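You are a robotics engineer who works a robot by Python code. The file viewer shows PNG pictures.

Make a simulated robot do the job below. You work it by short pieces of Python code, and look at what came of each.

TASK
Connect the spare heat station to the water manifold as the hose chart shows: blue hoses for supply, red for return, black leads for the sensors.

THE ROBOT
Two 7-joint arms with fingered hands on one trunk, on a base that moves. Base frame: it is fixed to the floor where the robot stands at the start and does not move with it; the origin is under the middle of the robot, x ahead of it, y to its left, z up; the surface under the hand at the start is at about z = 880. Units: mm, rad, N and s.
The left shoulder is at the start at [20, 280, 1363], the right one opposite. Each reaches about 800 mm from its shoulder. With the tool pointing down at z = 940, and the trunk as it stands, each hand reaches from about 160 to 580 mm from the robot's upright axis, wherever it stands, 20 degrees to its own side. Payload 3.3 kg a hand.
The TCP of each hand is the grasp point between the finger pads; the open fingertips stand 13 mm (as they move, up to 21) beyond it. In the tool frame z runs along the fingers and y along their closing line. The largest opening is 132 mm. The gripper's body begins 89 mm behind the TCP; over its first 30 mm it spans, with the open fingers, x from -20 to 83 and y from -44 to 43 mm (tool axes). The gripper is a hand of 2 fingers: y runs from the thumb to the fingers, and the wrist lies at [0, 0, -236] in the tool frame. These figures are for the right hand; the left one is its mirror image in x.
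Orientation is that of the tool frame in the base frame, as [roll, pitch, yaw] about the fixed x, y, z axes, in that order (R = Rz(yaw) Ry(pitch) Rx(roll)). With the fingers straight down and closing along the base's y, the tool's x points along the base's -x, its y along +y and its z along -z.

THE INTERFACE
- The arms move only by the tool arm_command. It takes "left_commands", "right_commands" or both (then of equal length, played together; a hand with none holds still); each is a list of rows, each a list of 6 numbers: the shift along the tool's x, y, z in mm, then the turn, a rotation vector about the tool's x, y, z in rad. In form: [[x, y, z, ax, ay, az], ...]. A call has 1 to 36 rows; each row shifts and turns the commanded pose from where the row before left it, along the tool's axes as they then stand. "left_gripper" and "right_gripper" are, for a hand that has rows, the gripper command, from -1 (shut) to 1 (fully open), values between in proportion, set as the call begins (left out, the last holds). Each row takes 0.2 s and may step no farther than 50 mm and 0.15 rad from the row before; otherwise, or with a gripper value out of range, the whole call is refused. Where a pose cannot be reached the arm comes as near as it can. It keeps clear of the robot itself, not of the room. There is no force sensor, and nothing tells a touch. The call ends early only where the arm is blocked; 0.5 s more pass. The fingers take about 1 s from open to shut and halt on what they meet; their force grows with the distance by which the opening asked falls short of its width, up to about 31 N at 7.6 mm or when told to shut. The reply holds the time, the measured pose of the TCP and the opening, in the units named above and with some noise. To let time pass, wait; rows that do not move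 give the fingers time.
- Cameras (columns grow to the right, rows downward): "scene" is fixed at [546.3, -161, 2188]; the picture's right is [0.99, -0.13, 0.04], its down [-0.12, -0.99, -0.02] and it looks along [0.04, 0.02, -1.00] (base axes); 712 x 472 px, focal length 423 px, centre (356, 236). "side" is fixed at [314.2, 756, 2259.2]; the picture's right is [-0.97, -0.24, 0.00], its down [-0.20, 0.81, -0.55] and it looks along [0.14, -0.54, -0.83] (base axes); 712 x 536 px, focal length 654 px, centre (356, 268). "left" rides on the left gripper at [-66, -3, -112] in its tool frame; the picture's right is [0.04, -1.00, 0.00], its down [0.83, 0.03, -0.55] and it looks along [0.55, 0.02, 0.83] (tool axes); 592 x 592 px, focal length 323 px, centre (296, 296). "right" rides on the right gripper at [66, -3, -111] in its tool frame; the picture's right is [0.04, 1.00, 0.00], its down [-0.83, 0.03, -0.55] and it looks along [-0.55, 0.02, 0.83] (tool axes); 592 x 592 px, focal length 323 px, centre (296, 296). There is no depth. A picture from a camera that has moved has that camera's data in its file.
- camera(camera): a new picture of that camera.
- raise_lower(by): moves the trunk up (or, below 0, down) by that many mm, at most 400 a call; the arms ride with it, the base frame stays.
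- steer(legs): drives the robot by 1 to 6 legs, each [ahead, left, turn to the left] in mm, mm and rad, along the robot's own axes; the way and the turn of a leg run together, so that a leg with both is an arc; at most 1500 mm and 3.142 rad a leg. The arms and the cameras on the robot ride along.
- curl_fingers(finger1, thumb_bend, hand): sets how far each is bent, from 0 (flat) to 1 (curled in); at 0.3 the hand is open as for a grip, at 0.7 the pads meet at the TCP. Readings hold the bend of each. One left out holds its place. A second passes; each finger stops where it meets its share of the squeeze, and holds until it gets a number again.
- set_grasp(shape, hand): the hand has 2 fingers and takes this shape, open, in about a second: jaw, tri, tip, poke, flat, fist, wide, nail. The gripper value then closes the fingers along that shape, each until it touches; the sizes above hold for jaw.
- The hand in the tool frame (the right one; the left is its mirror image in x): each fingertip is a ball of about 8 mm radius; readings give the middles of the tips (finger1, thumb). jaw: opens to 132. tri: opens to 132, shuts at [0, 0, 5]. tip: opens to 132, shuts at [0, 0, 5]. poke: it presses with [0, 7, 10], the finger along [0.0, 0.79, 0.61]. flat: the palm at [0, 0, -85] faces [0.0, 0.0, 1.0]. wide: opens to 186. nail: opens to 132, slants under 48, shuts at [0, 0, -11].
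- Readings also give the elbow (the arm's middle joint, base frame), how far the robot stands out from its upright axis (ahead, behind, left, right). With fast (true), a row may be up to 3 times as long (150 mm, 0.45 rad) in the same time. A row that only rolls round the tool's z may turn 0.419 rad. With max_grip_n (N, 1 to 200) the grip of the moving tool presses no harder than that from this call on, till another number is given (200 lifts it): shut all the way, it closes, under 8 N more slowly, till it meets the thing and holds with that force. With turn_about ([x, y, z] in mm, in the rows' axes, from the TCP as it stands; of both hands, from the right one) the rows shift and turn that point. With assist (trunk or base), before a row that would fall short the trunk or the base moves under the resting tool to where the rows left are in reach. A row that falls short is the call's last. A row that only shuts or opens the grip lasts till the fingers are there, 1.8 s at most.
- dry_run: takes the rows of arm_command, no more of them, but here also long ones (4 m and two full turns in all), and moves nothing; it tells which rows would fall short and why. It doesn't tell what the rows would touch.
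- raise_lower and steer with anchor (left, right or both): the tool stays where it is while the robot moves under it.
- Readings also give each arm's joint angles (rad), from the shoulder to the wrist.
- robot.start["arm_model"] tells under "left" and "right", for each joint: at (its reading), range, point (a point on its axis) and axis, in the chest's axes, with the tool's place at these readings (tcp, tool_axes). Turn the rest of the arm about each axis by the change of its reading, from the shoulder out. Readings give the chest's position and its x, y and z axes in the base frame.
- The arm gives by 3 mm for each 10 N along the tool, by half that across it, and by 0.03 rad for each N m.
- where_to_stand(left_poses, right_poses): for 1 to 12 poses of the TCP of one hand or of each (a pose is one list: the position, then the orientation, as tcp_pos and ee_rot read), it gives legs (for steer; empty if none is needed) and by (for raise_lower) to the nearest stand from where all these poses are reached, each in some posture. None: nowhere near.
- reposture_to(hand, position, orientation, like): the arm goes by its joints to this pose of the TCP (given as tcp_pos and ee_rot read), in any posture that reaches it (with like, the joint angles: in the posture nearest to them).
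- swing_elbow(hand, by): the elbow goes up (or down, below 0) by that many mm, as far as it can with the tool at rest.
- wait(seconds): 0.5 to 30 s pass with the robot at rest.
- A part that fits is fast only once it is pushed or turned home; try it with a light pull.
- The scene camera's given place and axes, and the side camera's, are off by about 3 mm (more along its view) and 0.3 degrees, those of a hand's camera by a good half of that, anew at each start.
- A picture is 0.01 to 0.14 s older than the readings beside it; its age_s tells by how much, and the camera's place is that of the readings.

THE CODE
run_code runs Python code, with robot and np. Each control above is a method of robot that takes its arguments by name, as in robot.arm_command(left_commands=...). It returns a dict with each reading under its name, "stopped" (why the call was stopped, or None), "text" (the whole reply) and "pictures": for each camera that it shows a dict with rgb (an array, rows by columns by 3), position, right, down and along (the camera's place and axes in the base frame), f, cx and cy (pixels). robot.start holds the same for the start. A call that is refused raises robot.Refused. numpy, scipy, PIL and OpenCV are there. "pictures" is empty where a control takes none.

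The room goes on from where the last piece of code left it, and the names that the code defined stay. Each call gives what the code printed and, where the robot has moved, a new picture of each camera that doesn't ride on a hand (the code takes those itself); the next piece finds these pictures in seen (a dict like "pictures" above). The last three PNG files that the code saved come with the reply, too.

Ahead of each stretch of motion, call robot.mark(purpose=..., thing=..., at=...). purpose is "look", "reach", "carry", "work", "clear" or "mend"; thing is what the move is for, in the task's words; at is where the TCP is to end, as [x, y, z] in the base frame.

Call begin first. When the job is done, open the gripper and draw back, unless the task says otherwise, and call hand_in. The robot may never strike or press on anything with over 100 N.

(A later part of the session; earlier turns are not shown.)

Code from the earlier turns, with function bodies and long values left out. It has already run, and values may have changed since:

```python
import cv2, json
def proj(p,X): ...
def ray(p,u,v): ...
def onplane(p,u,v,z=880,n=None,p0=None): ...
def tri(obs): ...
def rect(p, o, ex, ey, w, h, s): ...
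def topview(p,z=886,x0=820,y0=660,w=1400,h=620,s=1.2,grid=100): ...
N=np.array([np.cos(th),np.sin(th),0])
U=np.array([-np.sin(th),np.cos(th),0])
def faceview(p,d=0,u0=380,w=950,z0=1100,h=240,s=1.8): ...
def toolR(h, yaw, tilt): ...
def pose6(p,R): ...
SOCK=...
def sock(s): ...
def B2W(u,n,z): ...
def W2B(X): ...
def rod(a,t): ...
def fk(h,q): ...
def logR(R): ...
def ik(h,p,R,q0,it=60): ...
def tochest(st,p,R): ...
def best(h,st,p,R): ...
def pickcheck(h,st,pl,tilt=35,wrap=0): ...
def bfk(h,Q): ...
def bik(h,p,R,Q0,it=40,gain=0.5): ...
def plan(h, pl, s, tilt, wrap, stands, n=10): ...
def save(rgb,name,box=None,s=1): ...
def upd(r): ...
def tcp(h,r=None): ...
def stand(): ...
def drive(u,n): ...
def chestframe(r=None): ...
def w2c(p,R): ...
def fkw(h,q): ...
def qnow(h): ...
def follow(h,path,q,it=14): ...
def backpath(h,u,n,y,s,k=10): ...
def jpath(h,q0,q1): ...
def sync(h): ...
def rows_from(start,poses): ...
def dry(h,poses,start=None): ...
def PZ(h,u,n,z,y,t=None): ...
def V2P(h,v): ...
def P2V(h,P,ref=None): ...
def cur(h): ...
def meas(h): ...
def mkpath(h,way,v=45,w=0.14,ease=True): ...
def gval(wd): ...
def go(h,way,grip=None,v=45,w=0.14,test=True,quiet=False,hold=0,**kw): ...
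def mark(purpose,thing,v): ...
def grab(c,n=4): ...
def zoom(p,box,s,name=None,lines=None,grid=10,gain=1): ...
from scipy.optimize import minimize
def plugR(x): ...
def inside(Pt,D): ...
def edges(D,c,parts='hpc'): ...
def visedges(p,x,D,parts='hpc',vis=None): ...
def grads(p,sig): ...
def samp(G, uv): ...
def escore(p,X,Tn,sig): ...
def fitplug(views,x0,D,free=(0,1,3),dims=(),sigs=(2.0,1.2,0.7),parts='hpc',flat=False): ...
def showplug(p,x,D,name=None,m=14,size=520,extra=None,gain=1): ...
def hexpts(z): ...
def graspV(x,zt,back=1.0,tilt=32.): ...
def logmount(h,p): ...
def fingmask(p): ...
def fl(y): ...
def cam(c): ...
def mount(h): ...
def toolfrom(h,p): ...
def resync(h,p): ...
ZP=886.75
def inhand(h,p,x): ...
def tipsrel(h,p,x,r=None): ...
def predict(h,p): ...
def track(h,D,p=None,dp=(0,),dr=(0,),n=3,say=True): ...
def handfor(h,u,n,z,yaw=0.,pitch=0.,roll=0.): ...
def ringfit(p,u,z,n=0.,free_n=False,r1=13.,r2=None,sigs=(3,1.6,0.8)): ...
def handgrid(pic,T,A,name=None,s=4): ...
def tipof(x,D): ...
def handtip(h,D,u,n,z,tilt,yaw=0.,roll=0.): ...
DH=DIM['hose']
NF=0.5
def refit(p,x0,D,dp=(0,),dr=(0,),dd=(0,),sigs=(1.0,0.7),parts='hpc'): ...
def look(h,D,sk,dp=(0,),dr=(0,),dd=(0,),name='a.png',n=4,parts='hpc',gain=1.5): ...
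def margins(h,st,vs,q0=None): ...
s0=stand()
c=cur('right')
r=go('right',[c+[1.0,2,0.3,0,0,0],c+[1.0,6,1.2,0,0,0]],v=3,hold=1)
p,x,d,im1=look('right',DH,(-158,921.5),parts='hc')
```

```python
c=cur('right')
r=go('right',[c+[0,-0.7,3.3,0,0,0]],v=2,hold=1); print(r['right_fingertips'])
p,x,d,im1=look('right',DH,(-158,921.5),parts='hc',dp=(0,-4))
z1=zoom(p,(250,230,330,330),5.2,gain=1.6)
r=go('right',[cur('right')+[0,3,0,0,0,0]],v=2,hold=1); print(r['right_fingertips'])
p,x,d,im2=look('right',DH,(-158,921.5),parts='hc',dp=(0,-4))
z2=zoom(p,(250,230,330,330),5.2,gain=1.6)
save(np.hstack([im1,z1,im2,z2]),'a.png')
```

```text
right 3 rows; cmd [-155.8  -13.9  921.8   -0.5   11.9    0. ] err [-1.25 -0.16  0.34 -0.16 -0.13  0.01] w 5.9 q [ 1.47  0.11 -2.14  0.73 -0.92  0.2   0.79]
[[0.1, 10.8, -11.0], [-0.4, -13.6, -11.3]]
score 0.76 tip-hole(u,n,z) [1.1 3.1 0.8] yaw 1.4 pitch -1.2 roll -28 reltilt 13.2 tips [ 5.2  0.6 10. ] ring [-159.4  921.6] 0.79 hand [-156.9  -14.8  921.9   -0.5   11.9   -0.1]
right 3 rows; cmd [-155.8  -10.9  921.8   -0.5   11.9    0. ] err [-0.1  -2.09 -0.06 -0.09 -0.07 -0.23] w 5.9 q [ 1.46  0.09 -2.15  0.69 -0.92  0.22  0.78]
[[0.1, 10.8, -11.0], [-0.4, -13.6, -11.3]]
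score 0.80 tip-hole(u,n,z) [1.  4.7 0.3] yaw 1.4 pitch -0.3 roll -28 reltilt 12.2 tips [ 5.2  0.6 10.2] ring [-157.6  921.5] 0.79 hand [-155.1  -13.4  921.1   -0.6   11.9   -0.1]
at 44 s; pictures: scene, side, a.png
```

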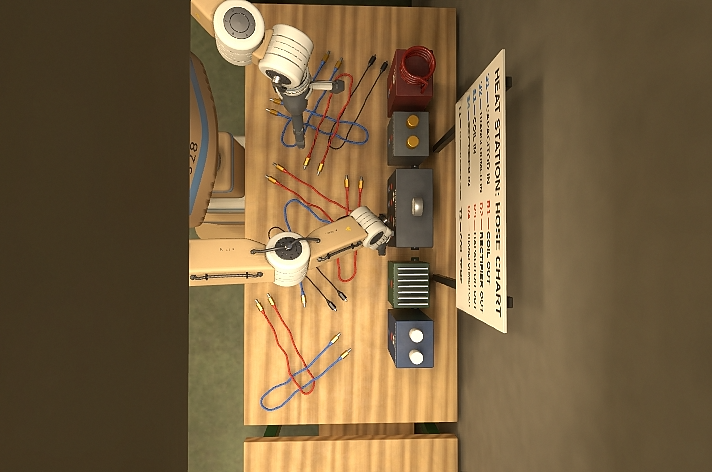

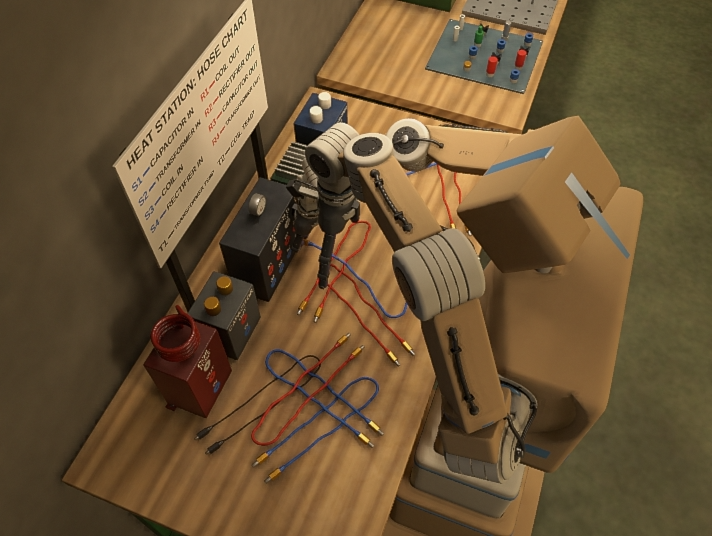

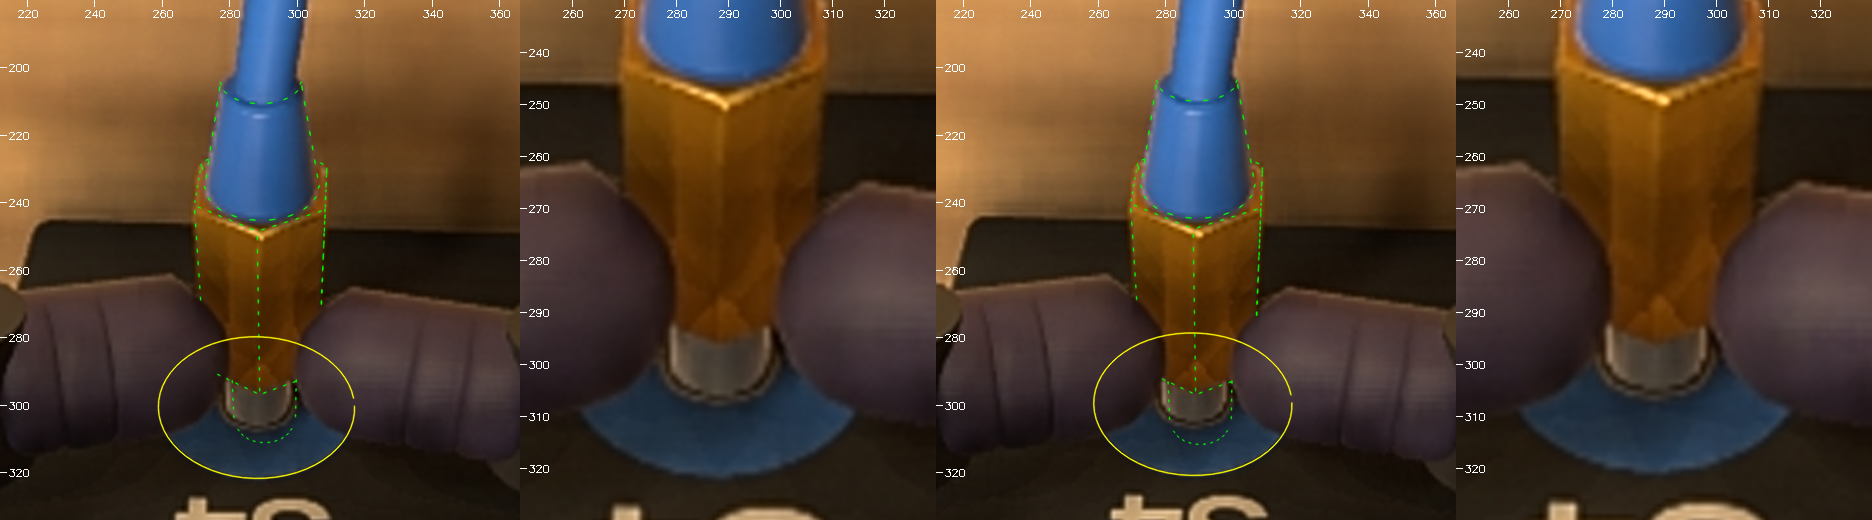

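```python
c=cur('right')
r=go('right',[c+[0,-1,0,0,10,0]],w=0.06,grip=-1,max_grip_n=25,hold=1); print(r['right_fingertips'])
p,x,d,im1=look('right',DH,(-158,921.5),parts='hc',dp=(0,-5,-10))
z1=zoom(p,(250,230,330,330),5.2,gain=1.6)
r=go('right',[cur('right')+[0,4,0,0,0,0]],v=2,hold=1); print(r['right_fingertips'])
p,x,d,im2=look('right',DH,(-158,921.5),parts='hc',dp=(0,-4))
z2=zoom(p,(250,230,330,330),5.2,gain=1.6)
save(np.hstack([im1,z1,im2,z2]),'a.png')
```

```text
right 6 rows; cmd [-155.8  -11.9  921.8   -0.5   21.9    0. ] err [-2.3  -0.11  0.84 -0.01  0.12  0.06] w 3.4 q [ 1.48  0.29 -2.08  1.12 -0.81 -0.16  0.9 ]
[[0.1, 10.0, -10.2], [0.6, -13.0, -10.5]]
score 0.81 tip-hole(u,n,z) [1.2 5.5 4. ] yaw 1.8 pitch 6.4 roll -28 reltilt 15.8 tips [4.8 0.4 8.2] ring [-159.1  921. ] 0.68 hand [-156.7  -11.8  921.4   -0.4   22.1   -0. ]
right 5 rows; cmd [-155.8   -7.9  921.8   -0.5   21.9    0. ] err [-2.08 -3.94 -0.06  0.24 -0.16  0.11] w 3.5 q [ 1.48  0.28 -2.08  1.09 -0.81 -0.14  0.89]
[[0.1, 10.0, -10.2], [0.7, -13.0, -11.3]]
score 0.81 tip-hole(u,n,z) [1.3 6.7 3.2] yaw 1.7 pitch 6.3 roll -28 reltilt 15.5 tips [4.8 0.4 8.6] ring [-158.6  921.9] 0.65 hand [-156.1  -10.4  921.5   -0.3   21.8    0.1]
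at 47 s; pictures: scene, side, a.png
```

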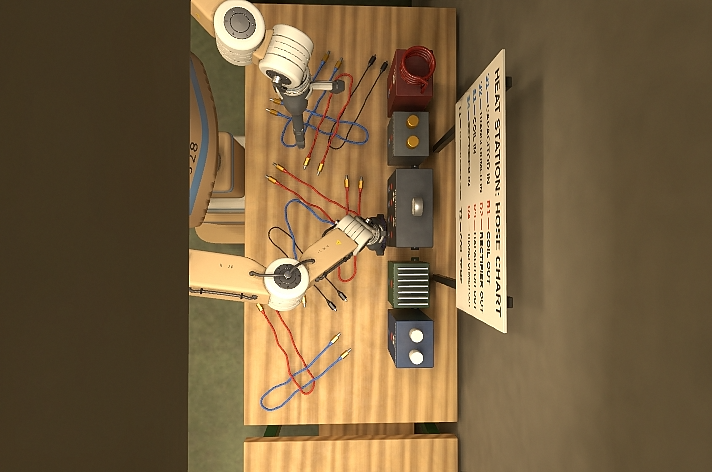

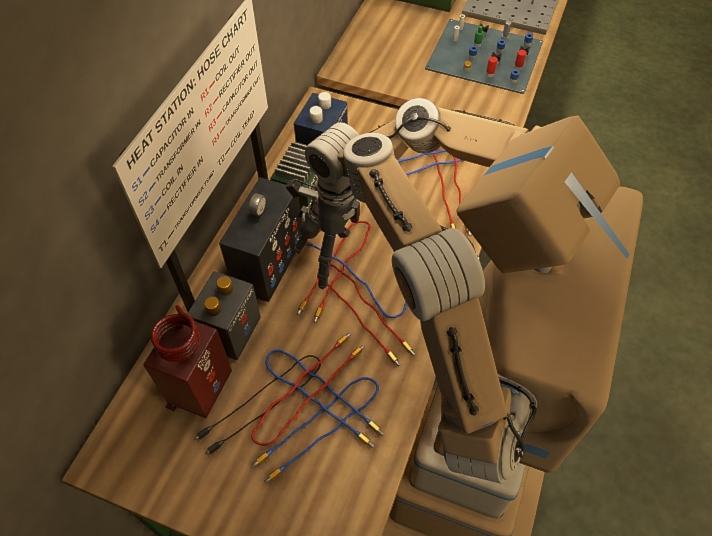

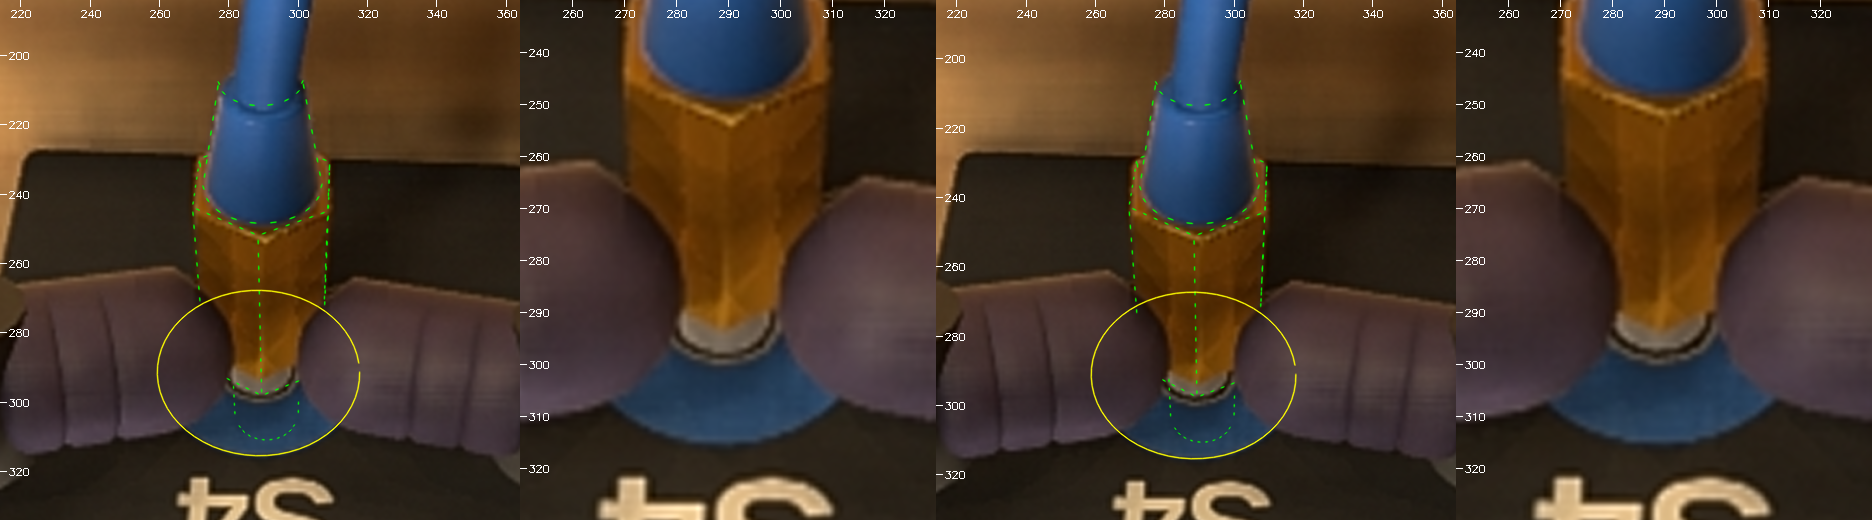

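```python
p=fingmask(grab('right',8))
ys,sc,X=ringfit(p,-158.6,921.9,n=NF,r1=12.65); print(ys,sc)
for s in ['S3','R4','R3']: print(s,ringfit(p,SOCK[s][0]-1,SOCK[s][1]+4,n=NF,r1=12.65,free_n=True)[0].round(1))
x0=np.array([ys[0],-20,ys[1],0,0,30.])
for s,x in refit(p,x0,DH,dp=(-4,0,4),dd=(-2,0,2),parts='hc')[:9:2]: print(round(s,3),x.round(1),(tipof(x,DH)-[ys[0],ys[2],ys[1]]).round(1))
def seatfit(p,ys,D,roll,depths=np.arange(0,16,1.)):
    # pin held on the hole's axis at the mouth: depth, yaw, pitch, roll are free
    def mk(z):
        x=np.array([0,0,0,z[1],z[2],z[3]]); x[:3]=W2B(B2W(ys[0],ys[2],ys[1])-plugR(x)[:,0]*(D['L']/2+D['pl']-z[0])); return x
    res=[]
    for d0 in depths:
        z=np.array([d0,0,0,roll]); v=visedges(p,mk(z),D,'hc')[2]; res.append((escore(p,*visedges(p,mk(z),D,'hc',v)[:2],1.2),d0))
    out=[]
    for _,d0 in sorted(res)[-3:]:
        z=np.array([d0,0,0,roll]); 
        for sig in(1.2,0.7):
            v=visedges(p,mk(z),D,'hc')[2]
            o=minimize(lambda zz:-escore(p,*visedges(p,mk(zz),D,'hc',v)[:2],sig),z,method='Nelder-Mead',options=dict(initial_simplex=z+np.vstack([np.zeros(4),np.diag([.7,1.5,1.5,5])]),xatol=.02,fatol=1e-4)); z=o.x
        out.append((-o.fun,z))
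    s,z=max(out,key=lambda a:a[0]); return z,mk(z),s
z,x,s=seatfit(p,ys,DH,30); print(z.round(1),s)
save(np.hstack([showplug(p,x,DH,size=750,m=14,gain=1.7,extra=[(X,(255,255,0))]),zoom(p,(230,195,350,320),6,gain=1.7)]),'a.png')
```

```text
[-158.58990965  921.90212449    0.5          12.65      ] 0.6509654216068899
S3 [-119.3  927.6   -8.6   12.6]
R4 [-158.5  976.2    1.7   12.6]
R3 [-112.4  976.1    2.1   12.6]
0.839 [-158.4  -19.1  922.8    0.3    4.    27.8] [0.3 6.3 2.7]
0.826 [-158.4  -18.3  920.9    0.3    0.1   27.6] [ 0.3  7.2 -1. ]
0.823 [-158.5  -18.4  920.9    0.2    0.1   27.5] [ 0.2  7.1 -0.9]
0.818 [-158.4  -18.4  920.9    0.3    0.1   27.8] [ 0.3  7.1 -0.9]
0.804 [-158.3  -17.4  919.9    0.7    2.2   29.5] [ 0.6  8.1 -1. ]
[ 6.4 -0.1  0.6 26.9] 0.8182271622328571
at 47 s; pictures: a.png
```

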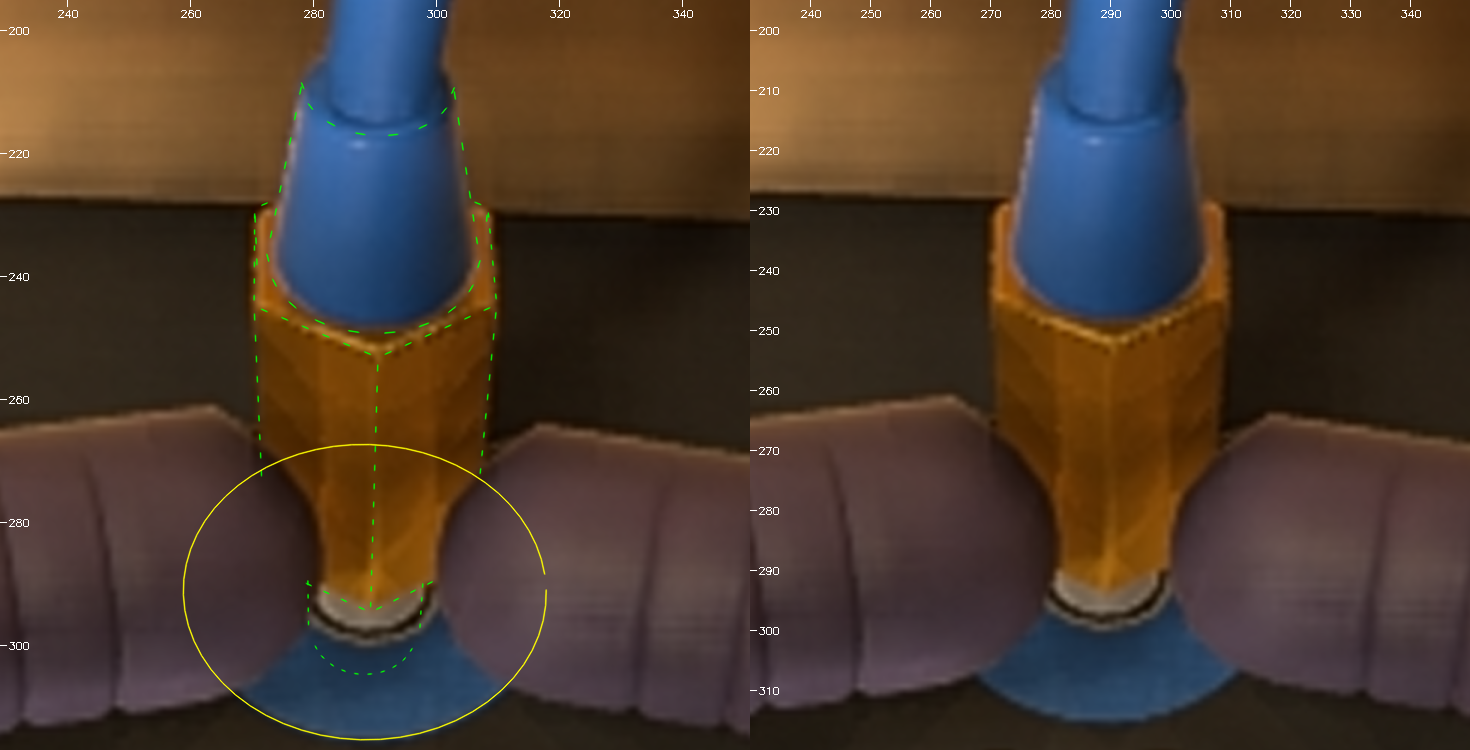

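```python
def seat(h,D,sk,roll=30,n=4,gain=1.6):
    p=fingmask(grab(h,n)); ys,sc,X=ringfit(p,sk[0],sk[1],n=NF,r1=12.65,sigs=(2,1.2,.8)); z,x,s=seatfit(p,ys,D,roll); tv=P2V(h,toolfrom(h,p))
    print('depth %.1f yaw %.1f pitch %.1f roll %.0f'%tuple(z),'score %.2f'%s,'tips',np.mean(tipsrel(h,p,x),0).round(1),'ring',ys[:2].round(1),round(sc,2),'hand',tv.round(1))
    return p,x,z,zoom(p,(240,200,340,325),5,gain=gain)
r=go('right',[cur('right')+[-0.7,3,0,0,-1.5,0]],v=2,hold=1,grip=-1,max_grip_n=200); print(r['right_fingertips'])
p,x,z,im=seat('right',DH,(-158.6,921.7)); save(im,'a.png')
```

```text
right 3 rows; cmd [-156.5   -4.9  921.8   -0.5   20.4    0. ] err [-0.73 -5.   -0.46  0.31  0.08  0.17] w 2.9 q [ 1.48  0.26 -2.08  1.03 -0.82 -0.09  0.87]
[[0.3, 10.3, -9.0], [0.3, -12.5, -10.5]]
depth 8.7 yaw 0.9 pitch 0.9 roll 29 score 0.85 tips [3.6 0.9 9.7] ring [-160.   921.1] 0.59 hand [-158.2   -9.6  921.5   -0.2   20.5    0.1]
at 47 s; pictures: scene, side, a.png
```

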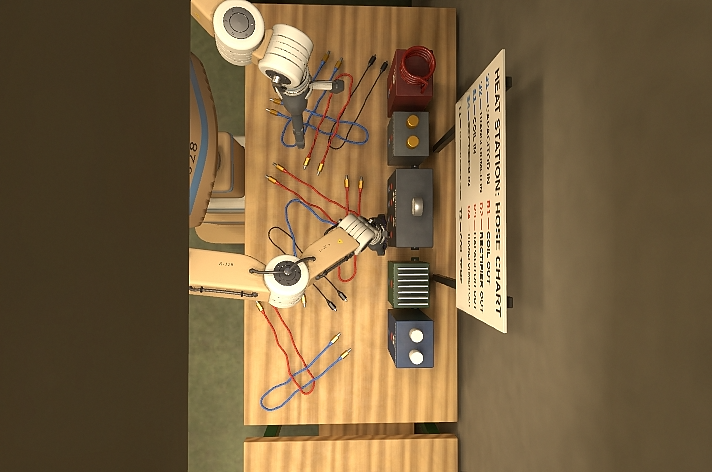

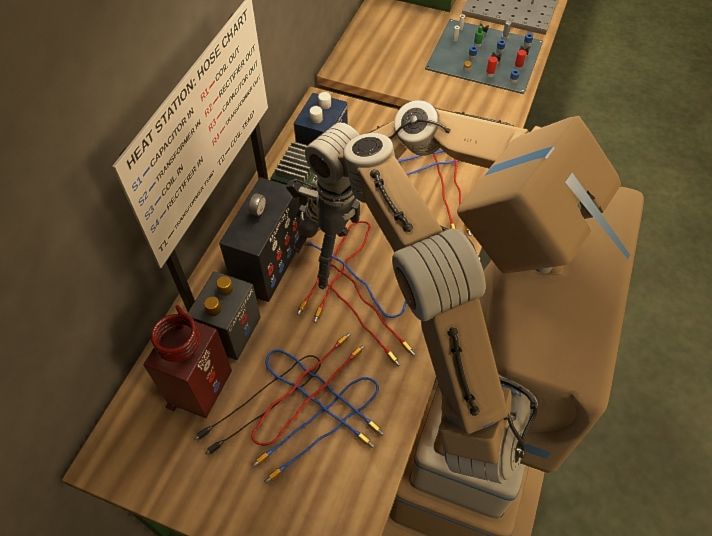

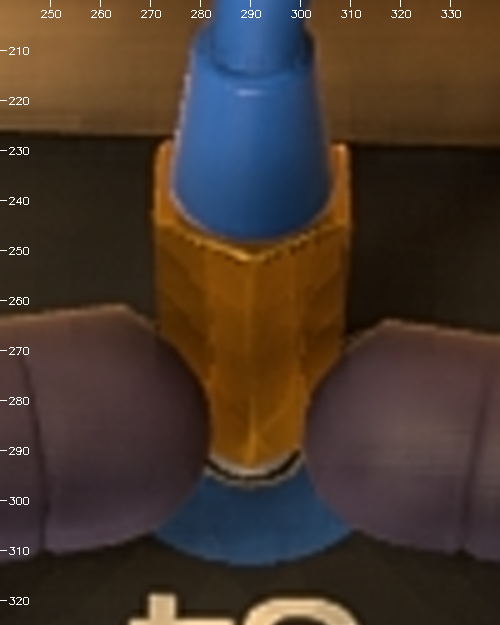

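```python
r=go('right',[cur('right')+[0,4,0,0,0,0]],v=2,hold=1); print(r['right_fingertips'])
p,x,z,im=seat('right',DH,(-158.6,921.7)); save(im,'a.png')
```

```text
right 5 rows; cmd [-156.5   -0.9  921.8   -0.5   20.4    0. ] err [-0.42 -7.33 -0.76  0.18 -0.21  0.11] w 2.8 q [ 1.47  0.24 -2.08  1.   -0.83 -0.08  0.86]
[[0.3, 10.3, -9.0], [-0.2, -12.6, -10.7]]
depth 8.9 yaw 0.3 pitch -1.3 roll 29 score 0.86 tips [4.7 1.  9.4] ring [-158.4  920.7] 0.53 hand [-156.4   -8.2  921.2   -0.3   20.4    0.1]
at 49 s; pictures: scene, side, a.png
```

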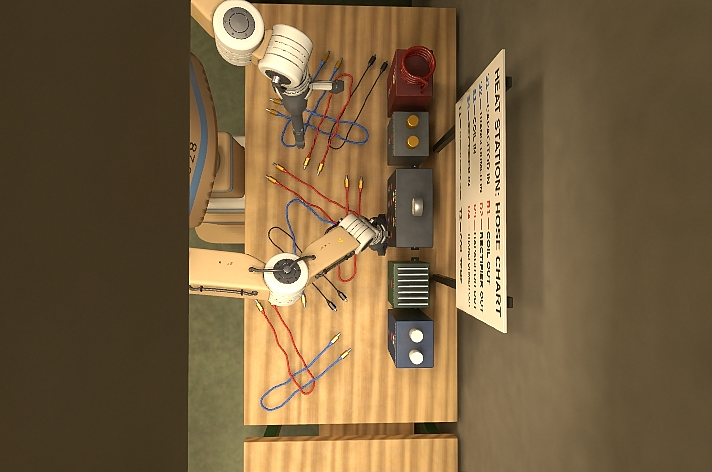

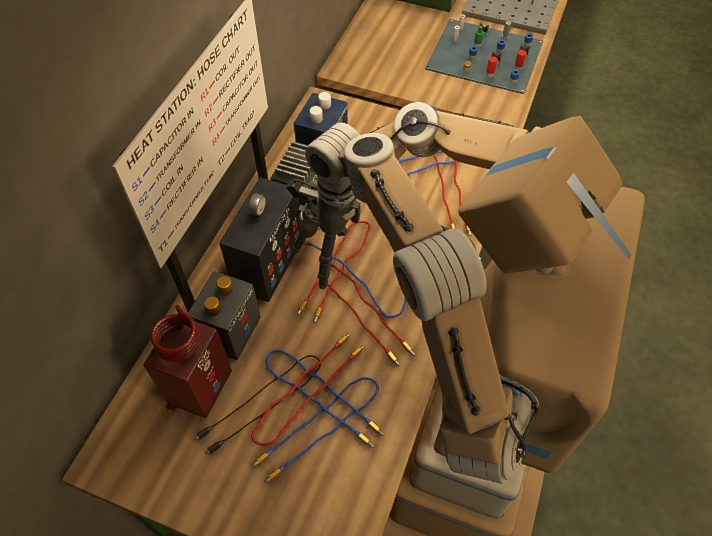

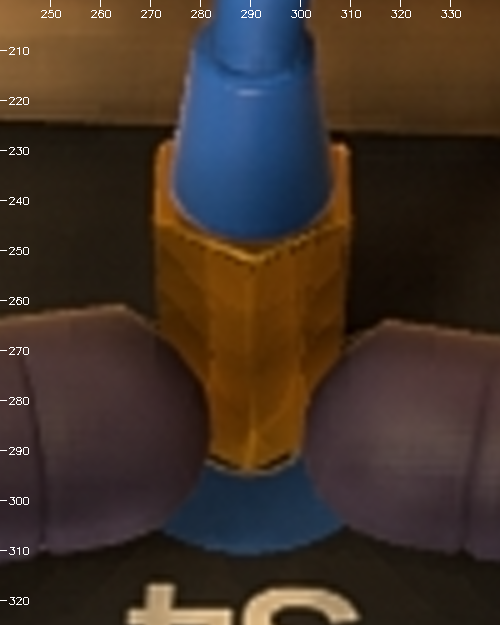

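```python
r=go('right',[cur('right')+[0,-7,0,0,0,0]],v=4,hold=1)
p,x,z,im1=seat('right',DH,(-158.6,921.7))
mark('mend','blue hose into S4',cur('right')+[0,-8,-8,0,0,0])
r=go('right',[cur('right')],grip=gval(21),hold=1); print(r['right_fingertips'])
p,x,z,im2=seat('right',DH,(-158.6,921.7))
save(np.hstack([im1,im2]),'a.png')
```

```text
right 3 rows; cmd [-156.5   -7.9  921.8   -0.5   20.4    0. ] err [-0.25 -0.55 -0.46  0.18  0.08  0.27] w 2.5 q [ 1.48  0.26 -2.07  1.04 -0.83 -0.1   0.87]
depth 9.4 yaw 0.0 pitch 1.1 roll 29 score 0.86 tips [ 4.   0.9 10. ] ring [-159.2  921.7] 0.56 hand [-156.9   -8.6  922.6   -0.4   20.5    0.2]
right 2 rows; cmd [-156.5   -7.9  921.8   -0.5   20.4    0. ] err [-0.93 -1.17 -1.46  0.14  0.02  0.17] w 20.9 q [ 1.48  0.26 -2.07  1.04 -0.83 -0.1   0.87]
[[-0.1, 18.9, -10.1], [0.8, -20.5, -10.7]]
depth 8.7 yaw 0.3 pitch -1.0 roll 27 score 0.96 tips [ 2.6  1.5 10. ] ring [-157.9  921.2] 0.91 hand [-155.7  -10.   922.    -0.3   20.5    0.2]
at 51 s; pictures: scene, side, a.png
```

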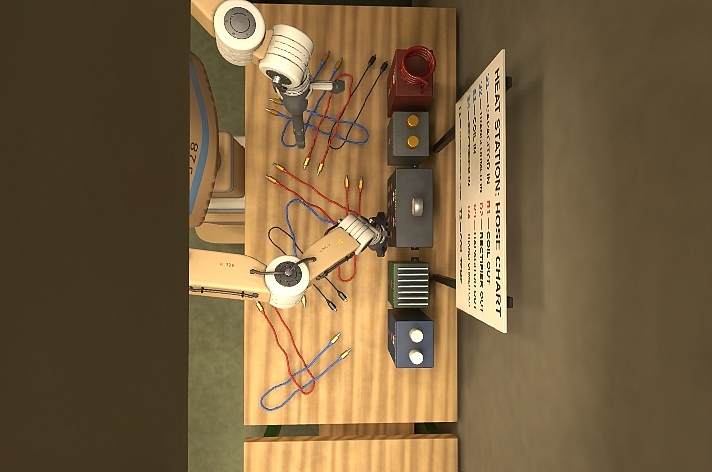

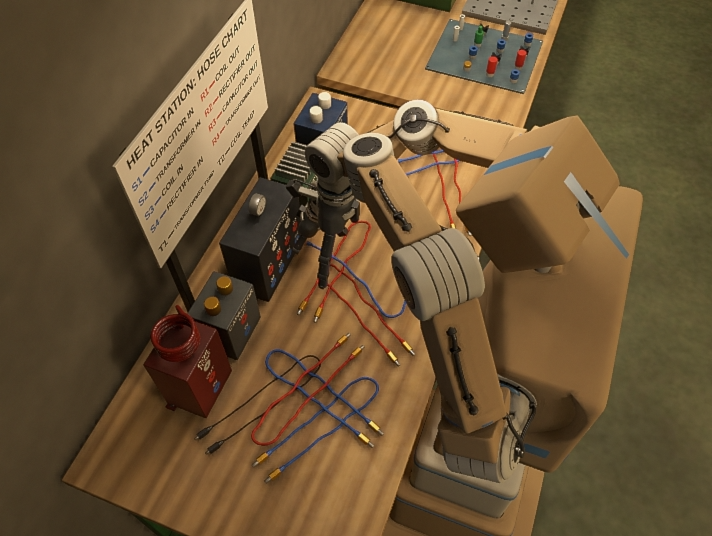

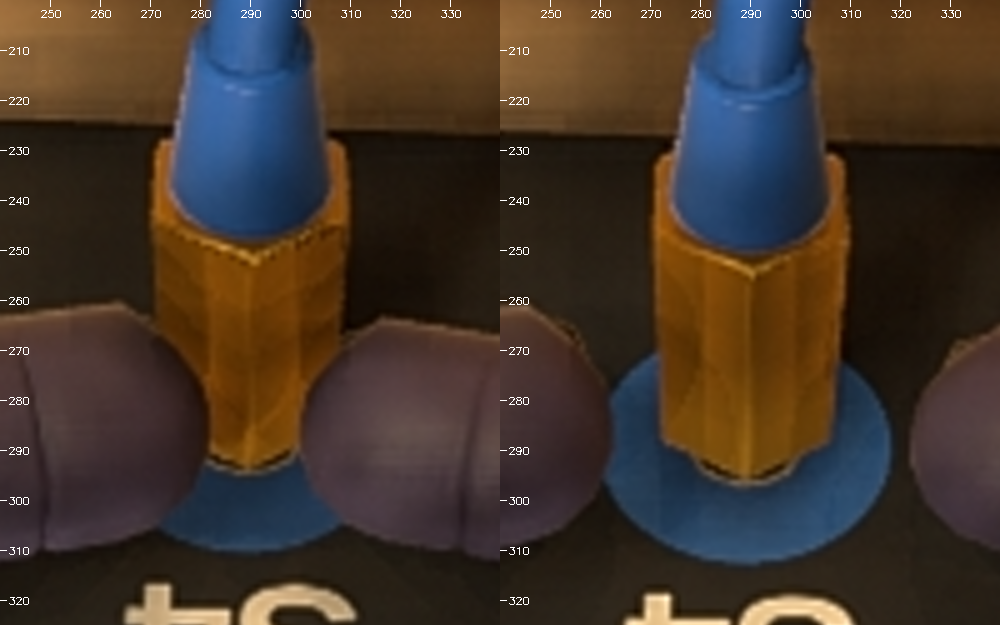

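```python
c=cur('right')+[-0.9,-7.5,-9.5,0,0,0]
r=go('right',[c],v=8)
r=go('right',[c],grip=-1,hold=2); print(r['right_fingertips'])
p,x,z,im1=seat('right',DH,(-158.6,921.7))
mark('work','blue hose into S4',c+[0,6,0,0,0,0])
r=go('right',[c+[0,8,0,0,0,0]],v=3,hold=1); print(r['right_fingertips'])
p,x,z,im2=seat('right',DH,(-158.6,921.7))
save(np.hstack([im1,im2]),'a.png')
```

```text
right 2 rows; cmd [-157.4  -15.4  912.3   -0.5   20.4    0. ] err [-2.25 -1.76 -0.56  0.14  0.02  0.17] w 20.9 q [ 1.46  0.28 -2.07  1.07 -0.81 -0.13  0.87]
right 3 rows; cmd [-157.4  -15.4  912.3   -0.5   20.4    0. ] err [-1.28 -1.27 -1.36  0.29  0.02  0.27] w 8.4 q [ 1.46  0.28 -2.07  1.07 -0.81 -0.13  0.87]
[[0.6, 12.1, -11.1], [0.3, -12.7, -11.7]]
depth 9.1 yaw 0.6 pitch -1.4 roll 27 score 0.92 tips [-5.4  0.7  0.5] ring [-158.2  922.6] 1.08 hand [-157.4  -17.4  913.1   -0.3   20.4    0.3]
right 5 rows; cmd [-157.4   -7.4  912.3   -0.5   20.4    0. ] err [-1.2  -6.16 -1.96  0.21 -0.21  0.06] w 8.4 q [ 1.45  0.25 -2.08  1.01 -0.81 -0.1   0.86]
[[0.6, 12.1, -11.1], [0.3, -12.7, -11.7]]
depth 12.0 yaw -0.2 pitch -1.1 roll 25 score 0.93 tips [-4.7  0.7  0.3] ring [-158.4  920.1] 1.06 hand [-157.3  -13.8  910.3   -0.2   20.2    0.1]
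at 55 s; pictures: scene, side, a.png
```

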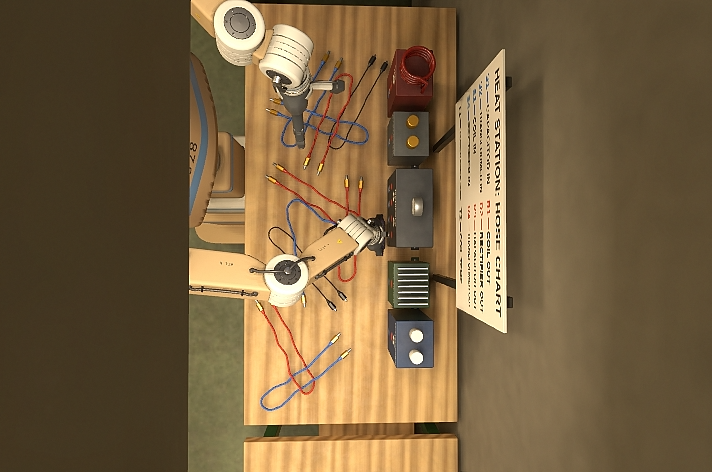

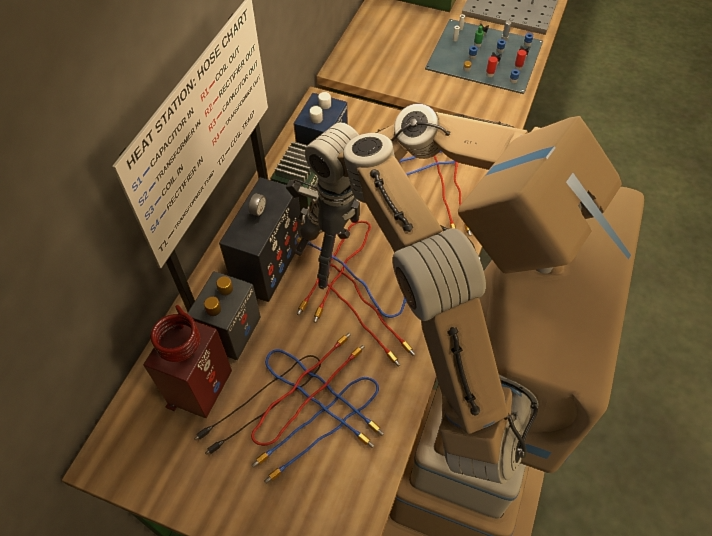

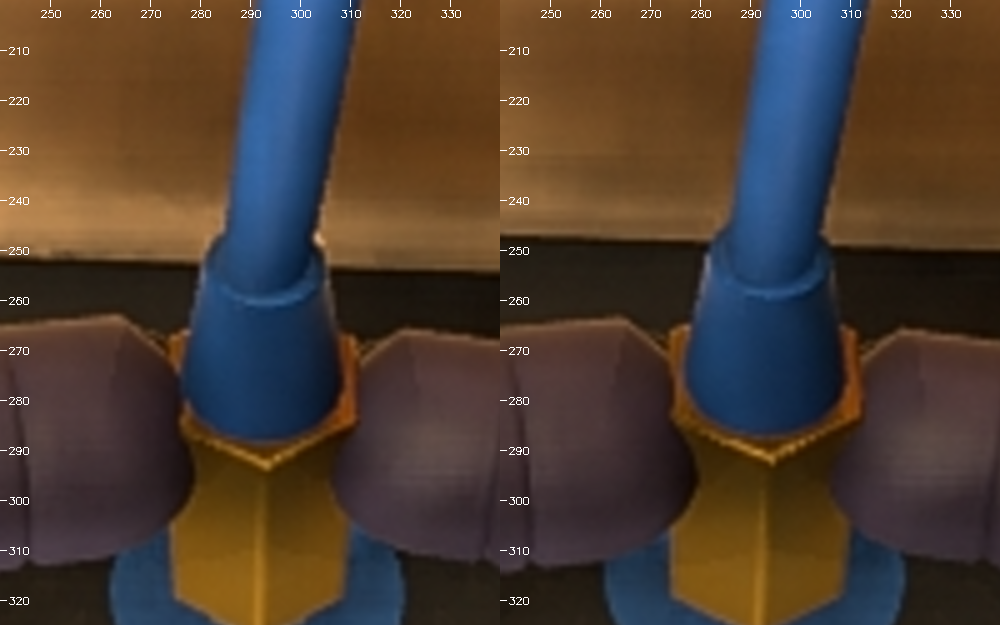

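```python
def seat(h,D,sk,roll=30,n=4,gain=1.6):
    p=fingmask(grab(h,n)); ys,sc,X=ringfit(p,sk[0],sk[1],n=NF,r1=12.65,sigs=(2,1.2,.8)); z,x,s=seatfit(p,ys,D,roll); tv=P2V(h,toolfrom(h,p))
    print('depth %.1f yaw %.1f pitch %.1f roll %.0f'%tuple(z),'score %.2f'%s,'tips',np.mean(tipsrel(h,p,x),0).round(1),'ring',ys[:2].round(1),round(sc,2),'hand',tv.round(1))
    return p,x,z,showplug(p,x,D,size=480,m=18,gain=gain,extra=[(X,(255,255,0))])
r=go('right',[cur('right')+[0,2.5,0,0,0,0]],v=3,hold=1)
p,x,z,im1=seat('right',DH,(-158.6,921.7))
r=go('right',[cur('right')+[0,2,0,0,0,0]],v=3,hold=1)
p,x,z,im2=seat('right',DH,(-158.6,921.7))
save(np.hstack([im1,im2]),'a.png')
```

```text
right 2 rows; cmd [-157.4   -4.9  912.3   -0.5   20.4    0. ] err [-0.56 -6.02 -1.06  0.25 -0.32  0.17] w 8.4 q [ 1.45  0.25 -2.08  0.99 -0.81 -0.09  0.85]
depth 14.0 yaw -0.2 pitch -1.0 roll 26 score 0.94 tips [-4.6  0.7  0.2] ring [-158.5  921.5] 1.11 hand [-157.4  -11.7  911.4   -0.3   20.2    0.1]
right 2 rows; cmd [-157.4   -2.9  912.3   -0.5   20.4    0. ] err [-0.65 -7.91 -1.16  0.33 -0.32  0.06] w 8.3 q [ 1.44  0.24 -2.08  0.98 -0.81 -0.08  0.84]
depth 14.0 yaw -0.1 pitch -0.9 roll 26 score 0.92 tips [-4.4  0.7  0.1] ring [-158.5  921.5] 1.09 hand [-157.5  -11.6  911.3   -0.2   20.1    0.1]
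at 56 s; pictures: scene, side, a.png
```

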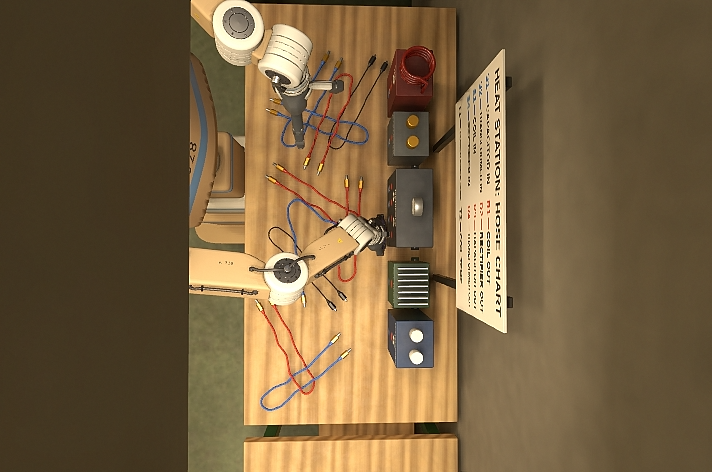

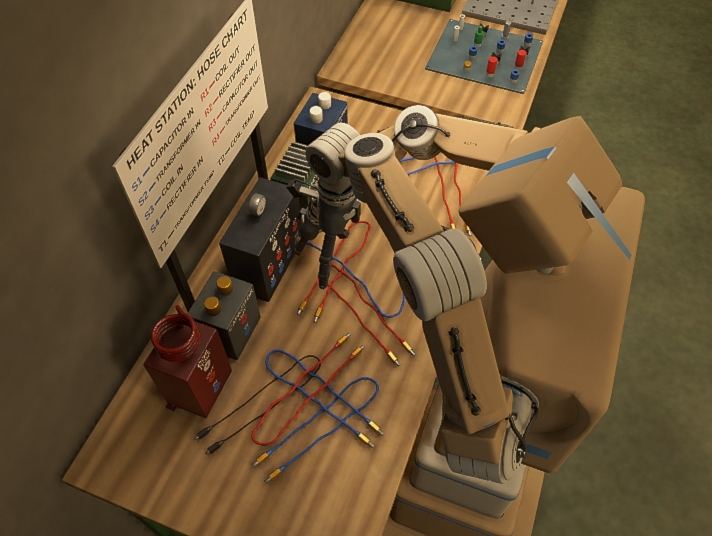

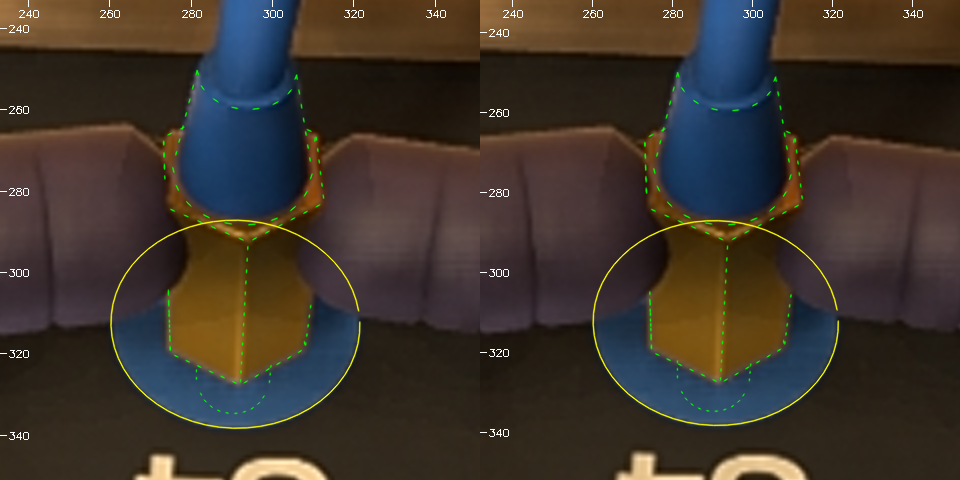

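```python
r=go('right',[cur('right')+[0,-10.5,0,0,0,0]],v=6,hold=0)
p,x,z,im1=seat('right',DH,(-158.6,921.7))
DONE=['S4']
mark('clear','blue hose in S4',cur('right')+[0,-20,45,0,0,0])
r=go('right',[cur('right')+[0,1,0,0,0,0]],grip=gval(26))
c=cur('right')
r=go('right',[c+[0,-6,18,0,0,0],c+[-25,-50,60,-10,0,0]],v=30)
p=grab('right'); save(p['rgb'],'a.png',s=1.3)
def overview(name='o.png',s=1.15):
    a=grab('scene',4); a['position']=a['position']+np.array([1.5,-11,0])
    im=rect(a,B2W(520,40,ZP),-U,-N,1240,500,s).astype(np.uint8).copy()
    for u in range(-700,501,100):
        cv2.putText(im,str(u),(int((520-u)*s)+2,im.shape[0]-6),0,.45,(255,255,255),1)
        for n in range(-400,1,100): cv2.drawMarker(im,(int((520-u)*s),int((40-n)*s)),(255,255,255),0,6,1)
    for n in range(-400,1,100): cv2.putText(im,str(n),(2,int((40-n)*s)+4),0,.45,(255,255,255),1)
    if name: save(im,name)
    return im
overview();
for t in(20,):
    print(dry('right',[V2P('right',v) for v in[(-300,-190,990,-60,t),(-405,-283,945,-107,t),(-405,-283,880,-107,t),(-405,-283,920,-107,t),(-340,-160,950,-50,t),(-299,-50,920,0,15),(-299,-4,921,0,15)]]))
```

```text
right 2 rows; cmd [-157.4  -13.4  912.3   -0.5   20.4    0. ] err [-0.61  2.08 -0.76  0.1   0.02  0.22] w 7.8 q [ 1.45  0.27 -2.07  1.04 -0.81 -0.13  0.86]
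depth 14.0 yaw -0.1 pitch -1.6 roll 26 score 0.94 tips [-4.4  0.8  0. ] ring [-159.7  921.9] 1.09 hand [-158.6  -11.5  911.9   -0.3   20.7    0.2]
right 1 rows; cmd [-157.4  -12.4  912.3   -0.5   20.4    0. ] err [-0.92 -1.4  -1.06  0.2  -0.09  0.17] w 26.0 q [ 1.45  0.27 -2.07  1.04 -0.82 -0.12  0.86]
right 4 rows; cmd [-182.4  -62.4  972.3  -10.5   20.4    0. ] err [ 0.24 -2.42 -1.06  0.13  0.31  0.06] w 26.2 q [ 1.6   0.45 -1.99  1.51 -1.04 -0.3   1.23]
every row is in reach
at 59 s; pictures: scene, side, a.png, o.png
```

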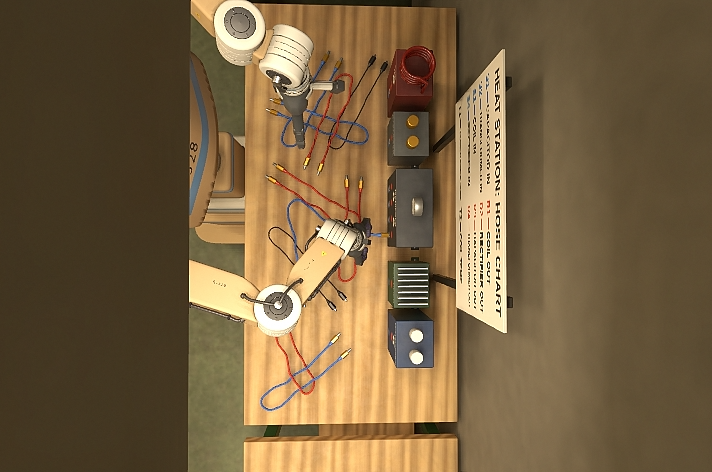

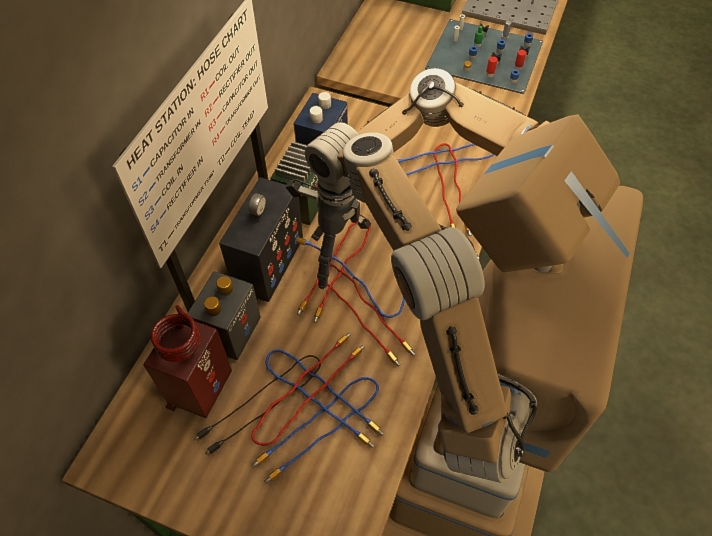

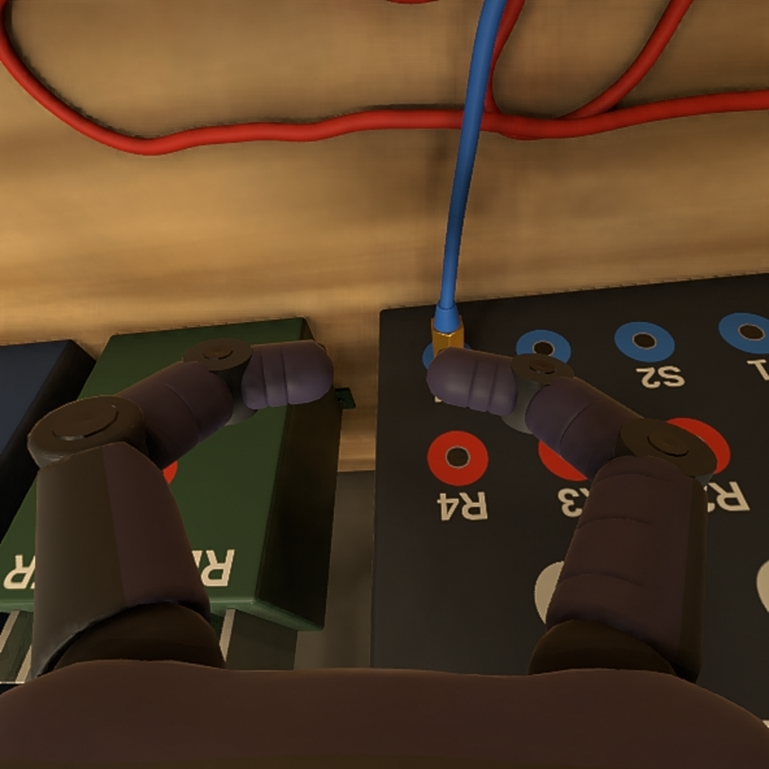

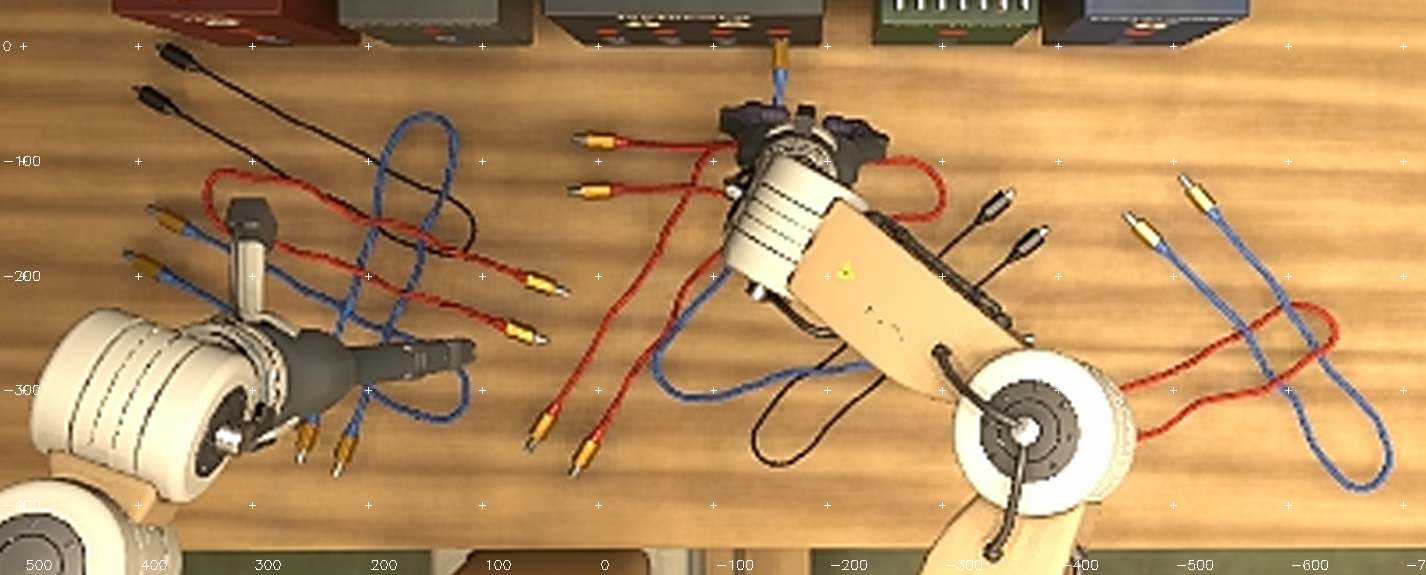

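```python
def brass(p):
    I=cv2.GaussianBlur(p['rgb'],(0,0),0.8); R_,G_,B_=I[...,0]+1,I[...,1]+1,I[...,2]
    return ((B_/R_<0.33)&(G_/R_>0.48)&(G_/R_<0.95)&(R_>60)).astype(np.uint8)
def findplug(p,u,n,yaw,D,rad=25,dy=(-20,-10,0,10,20),step=2.5,z=None):
    z=z or ZP; res=[]; G=np.hypot(*np.moveaxis(np.linalg.norm(grads(p,1.8).reshape(p['rgb'].shape[0],-1,3,2),axis=2),-1,0))
    g=np.arange(-rad,rad+.1,step); off=np.array([a*U+b*N for a in g for b in g])
    for y in dy:
        x0=np.array([u,n,z,yaw+y,0,0.]); X,Tn,v=visedges({k:p[k] for k in p if k!='fing'},x0,D)
        uv=proj(p,X[None]+off[:,None]); t=proj(p,X+Tn*.1)-proj(p,X); t/=np.linalg.norm(t,axis=1)[:,None]+1e-9
        Gd=grads(p,1.8); i=np.clip(uv[...,0].astype(int),0,Gd.shape[1]-1); j=np.clip(uv[...,1].astype(int),0,Gd.shape[0]-1)
        gg=Gd[j,i].reshape(len(off),len(X),3,2); m=np.linalg.norm(gg[...,0]*t[None,:,1:2]-gg[...,1]*t[None,:,0:1],axis=2)*1.8
        sc=np.log1p(m/6).mean(1)
        for k in np.argsort(-sc)[:3]: res.append((sc[k],x0+[off[k]@U,off[k]@N,0,0,0,0]))
    res.sort(key=lambda a:-a[0]); out=[]
    for s,x0 in res[:6]:
        x,_,s=fitplug([p],x0,D,sigs=(2,1.2)); x,_,s=fitplug([p],x,D,free=(0,1,3,5),sigs=(1.0,0.7)); out.append((s,x))
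    s,x=max(out,key=lambda a:a[0]); return x,s
def hover(h,u,n,yaw,tilt=20,z=940,lat=0):
    fw,lf=fl(yaw); return [*(np.array([u,n])+lf*lat+fw*2),z,yaw,tilt,0]
g=hover('right',-358,-283,-103)
mark('reach','blue hose for RECTIFIER IN',g)
r=go('right',[(-290,-190,985,-60,20),g])
p=grab('right'); resync('right',p)
x,s=findplug(p,-358,-283,-103,DH,rad=35); print(x.round(1),s)
save(np.hstack([showplug(p,x,DH,size=600),cv2.resize(p['rgb'],(600,600))]),'a.png')
```

```text
right 14 rows; cmd [-359.9 -283.4  940.  -103.    20.     0. ] err [-1.6   0.47 -0.9   0.3  -0.12  0.19] w 26.2 q [ 1.65  0.81 -2.24  1.98 -1.33 -0.26  2.97]
[-355.2 -257.2  886.8  -80.9    0.     1.1] 1.1437521298156035
at 63 s; pictures: scene, side, a.png
```

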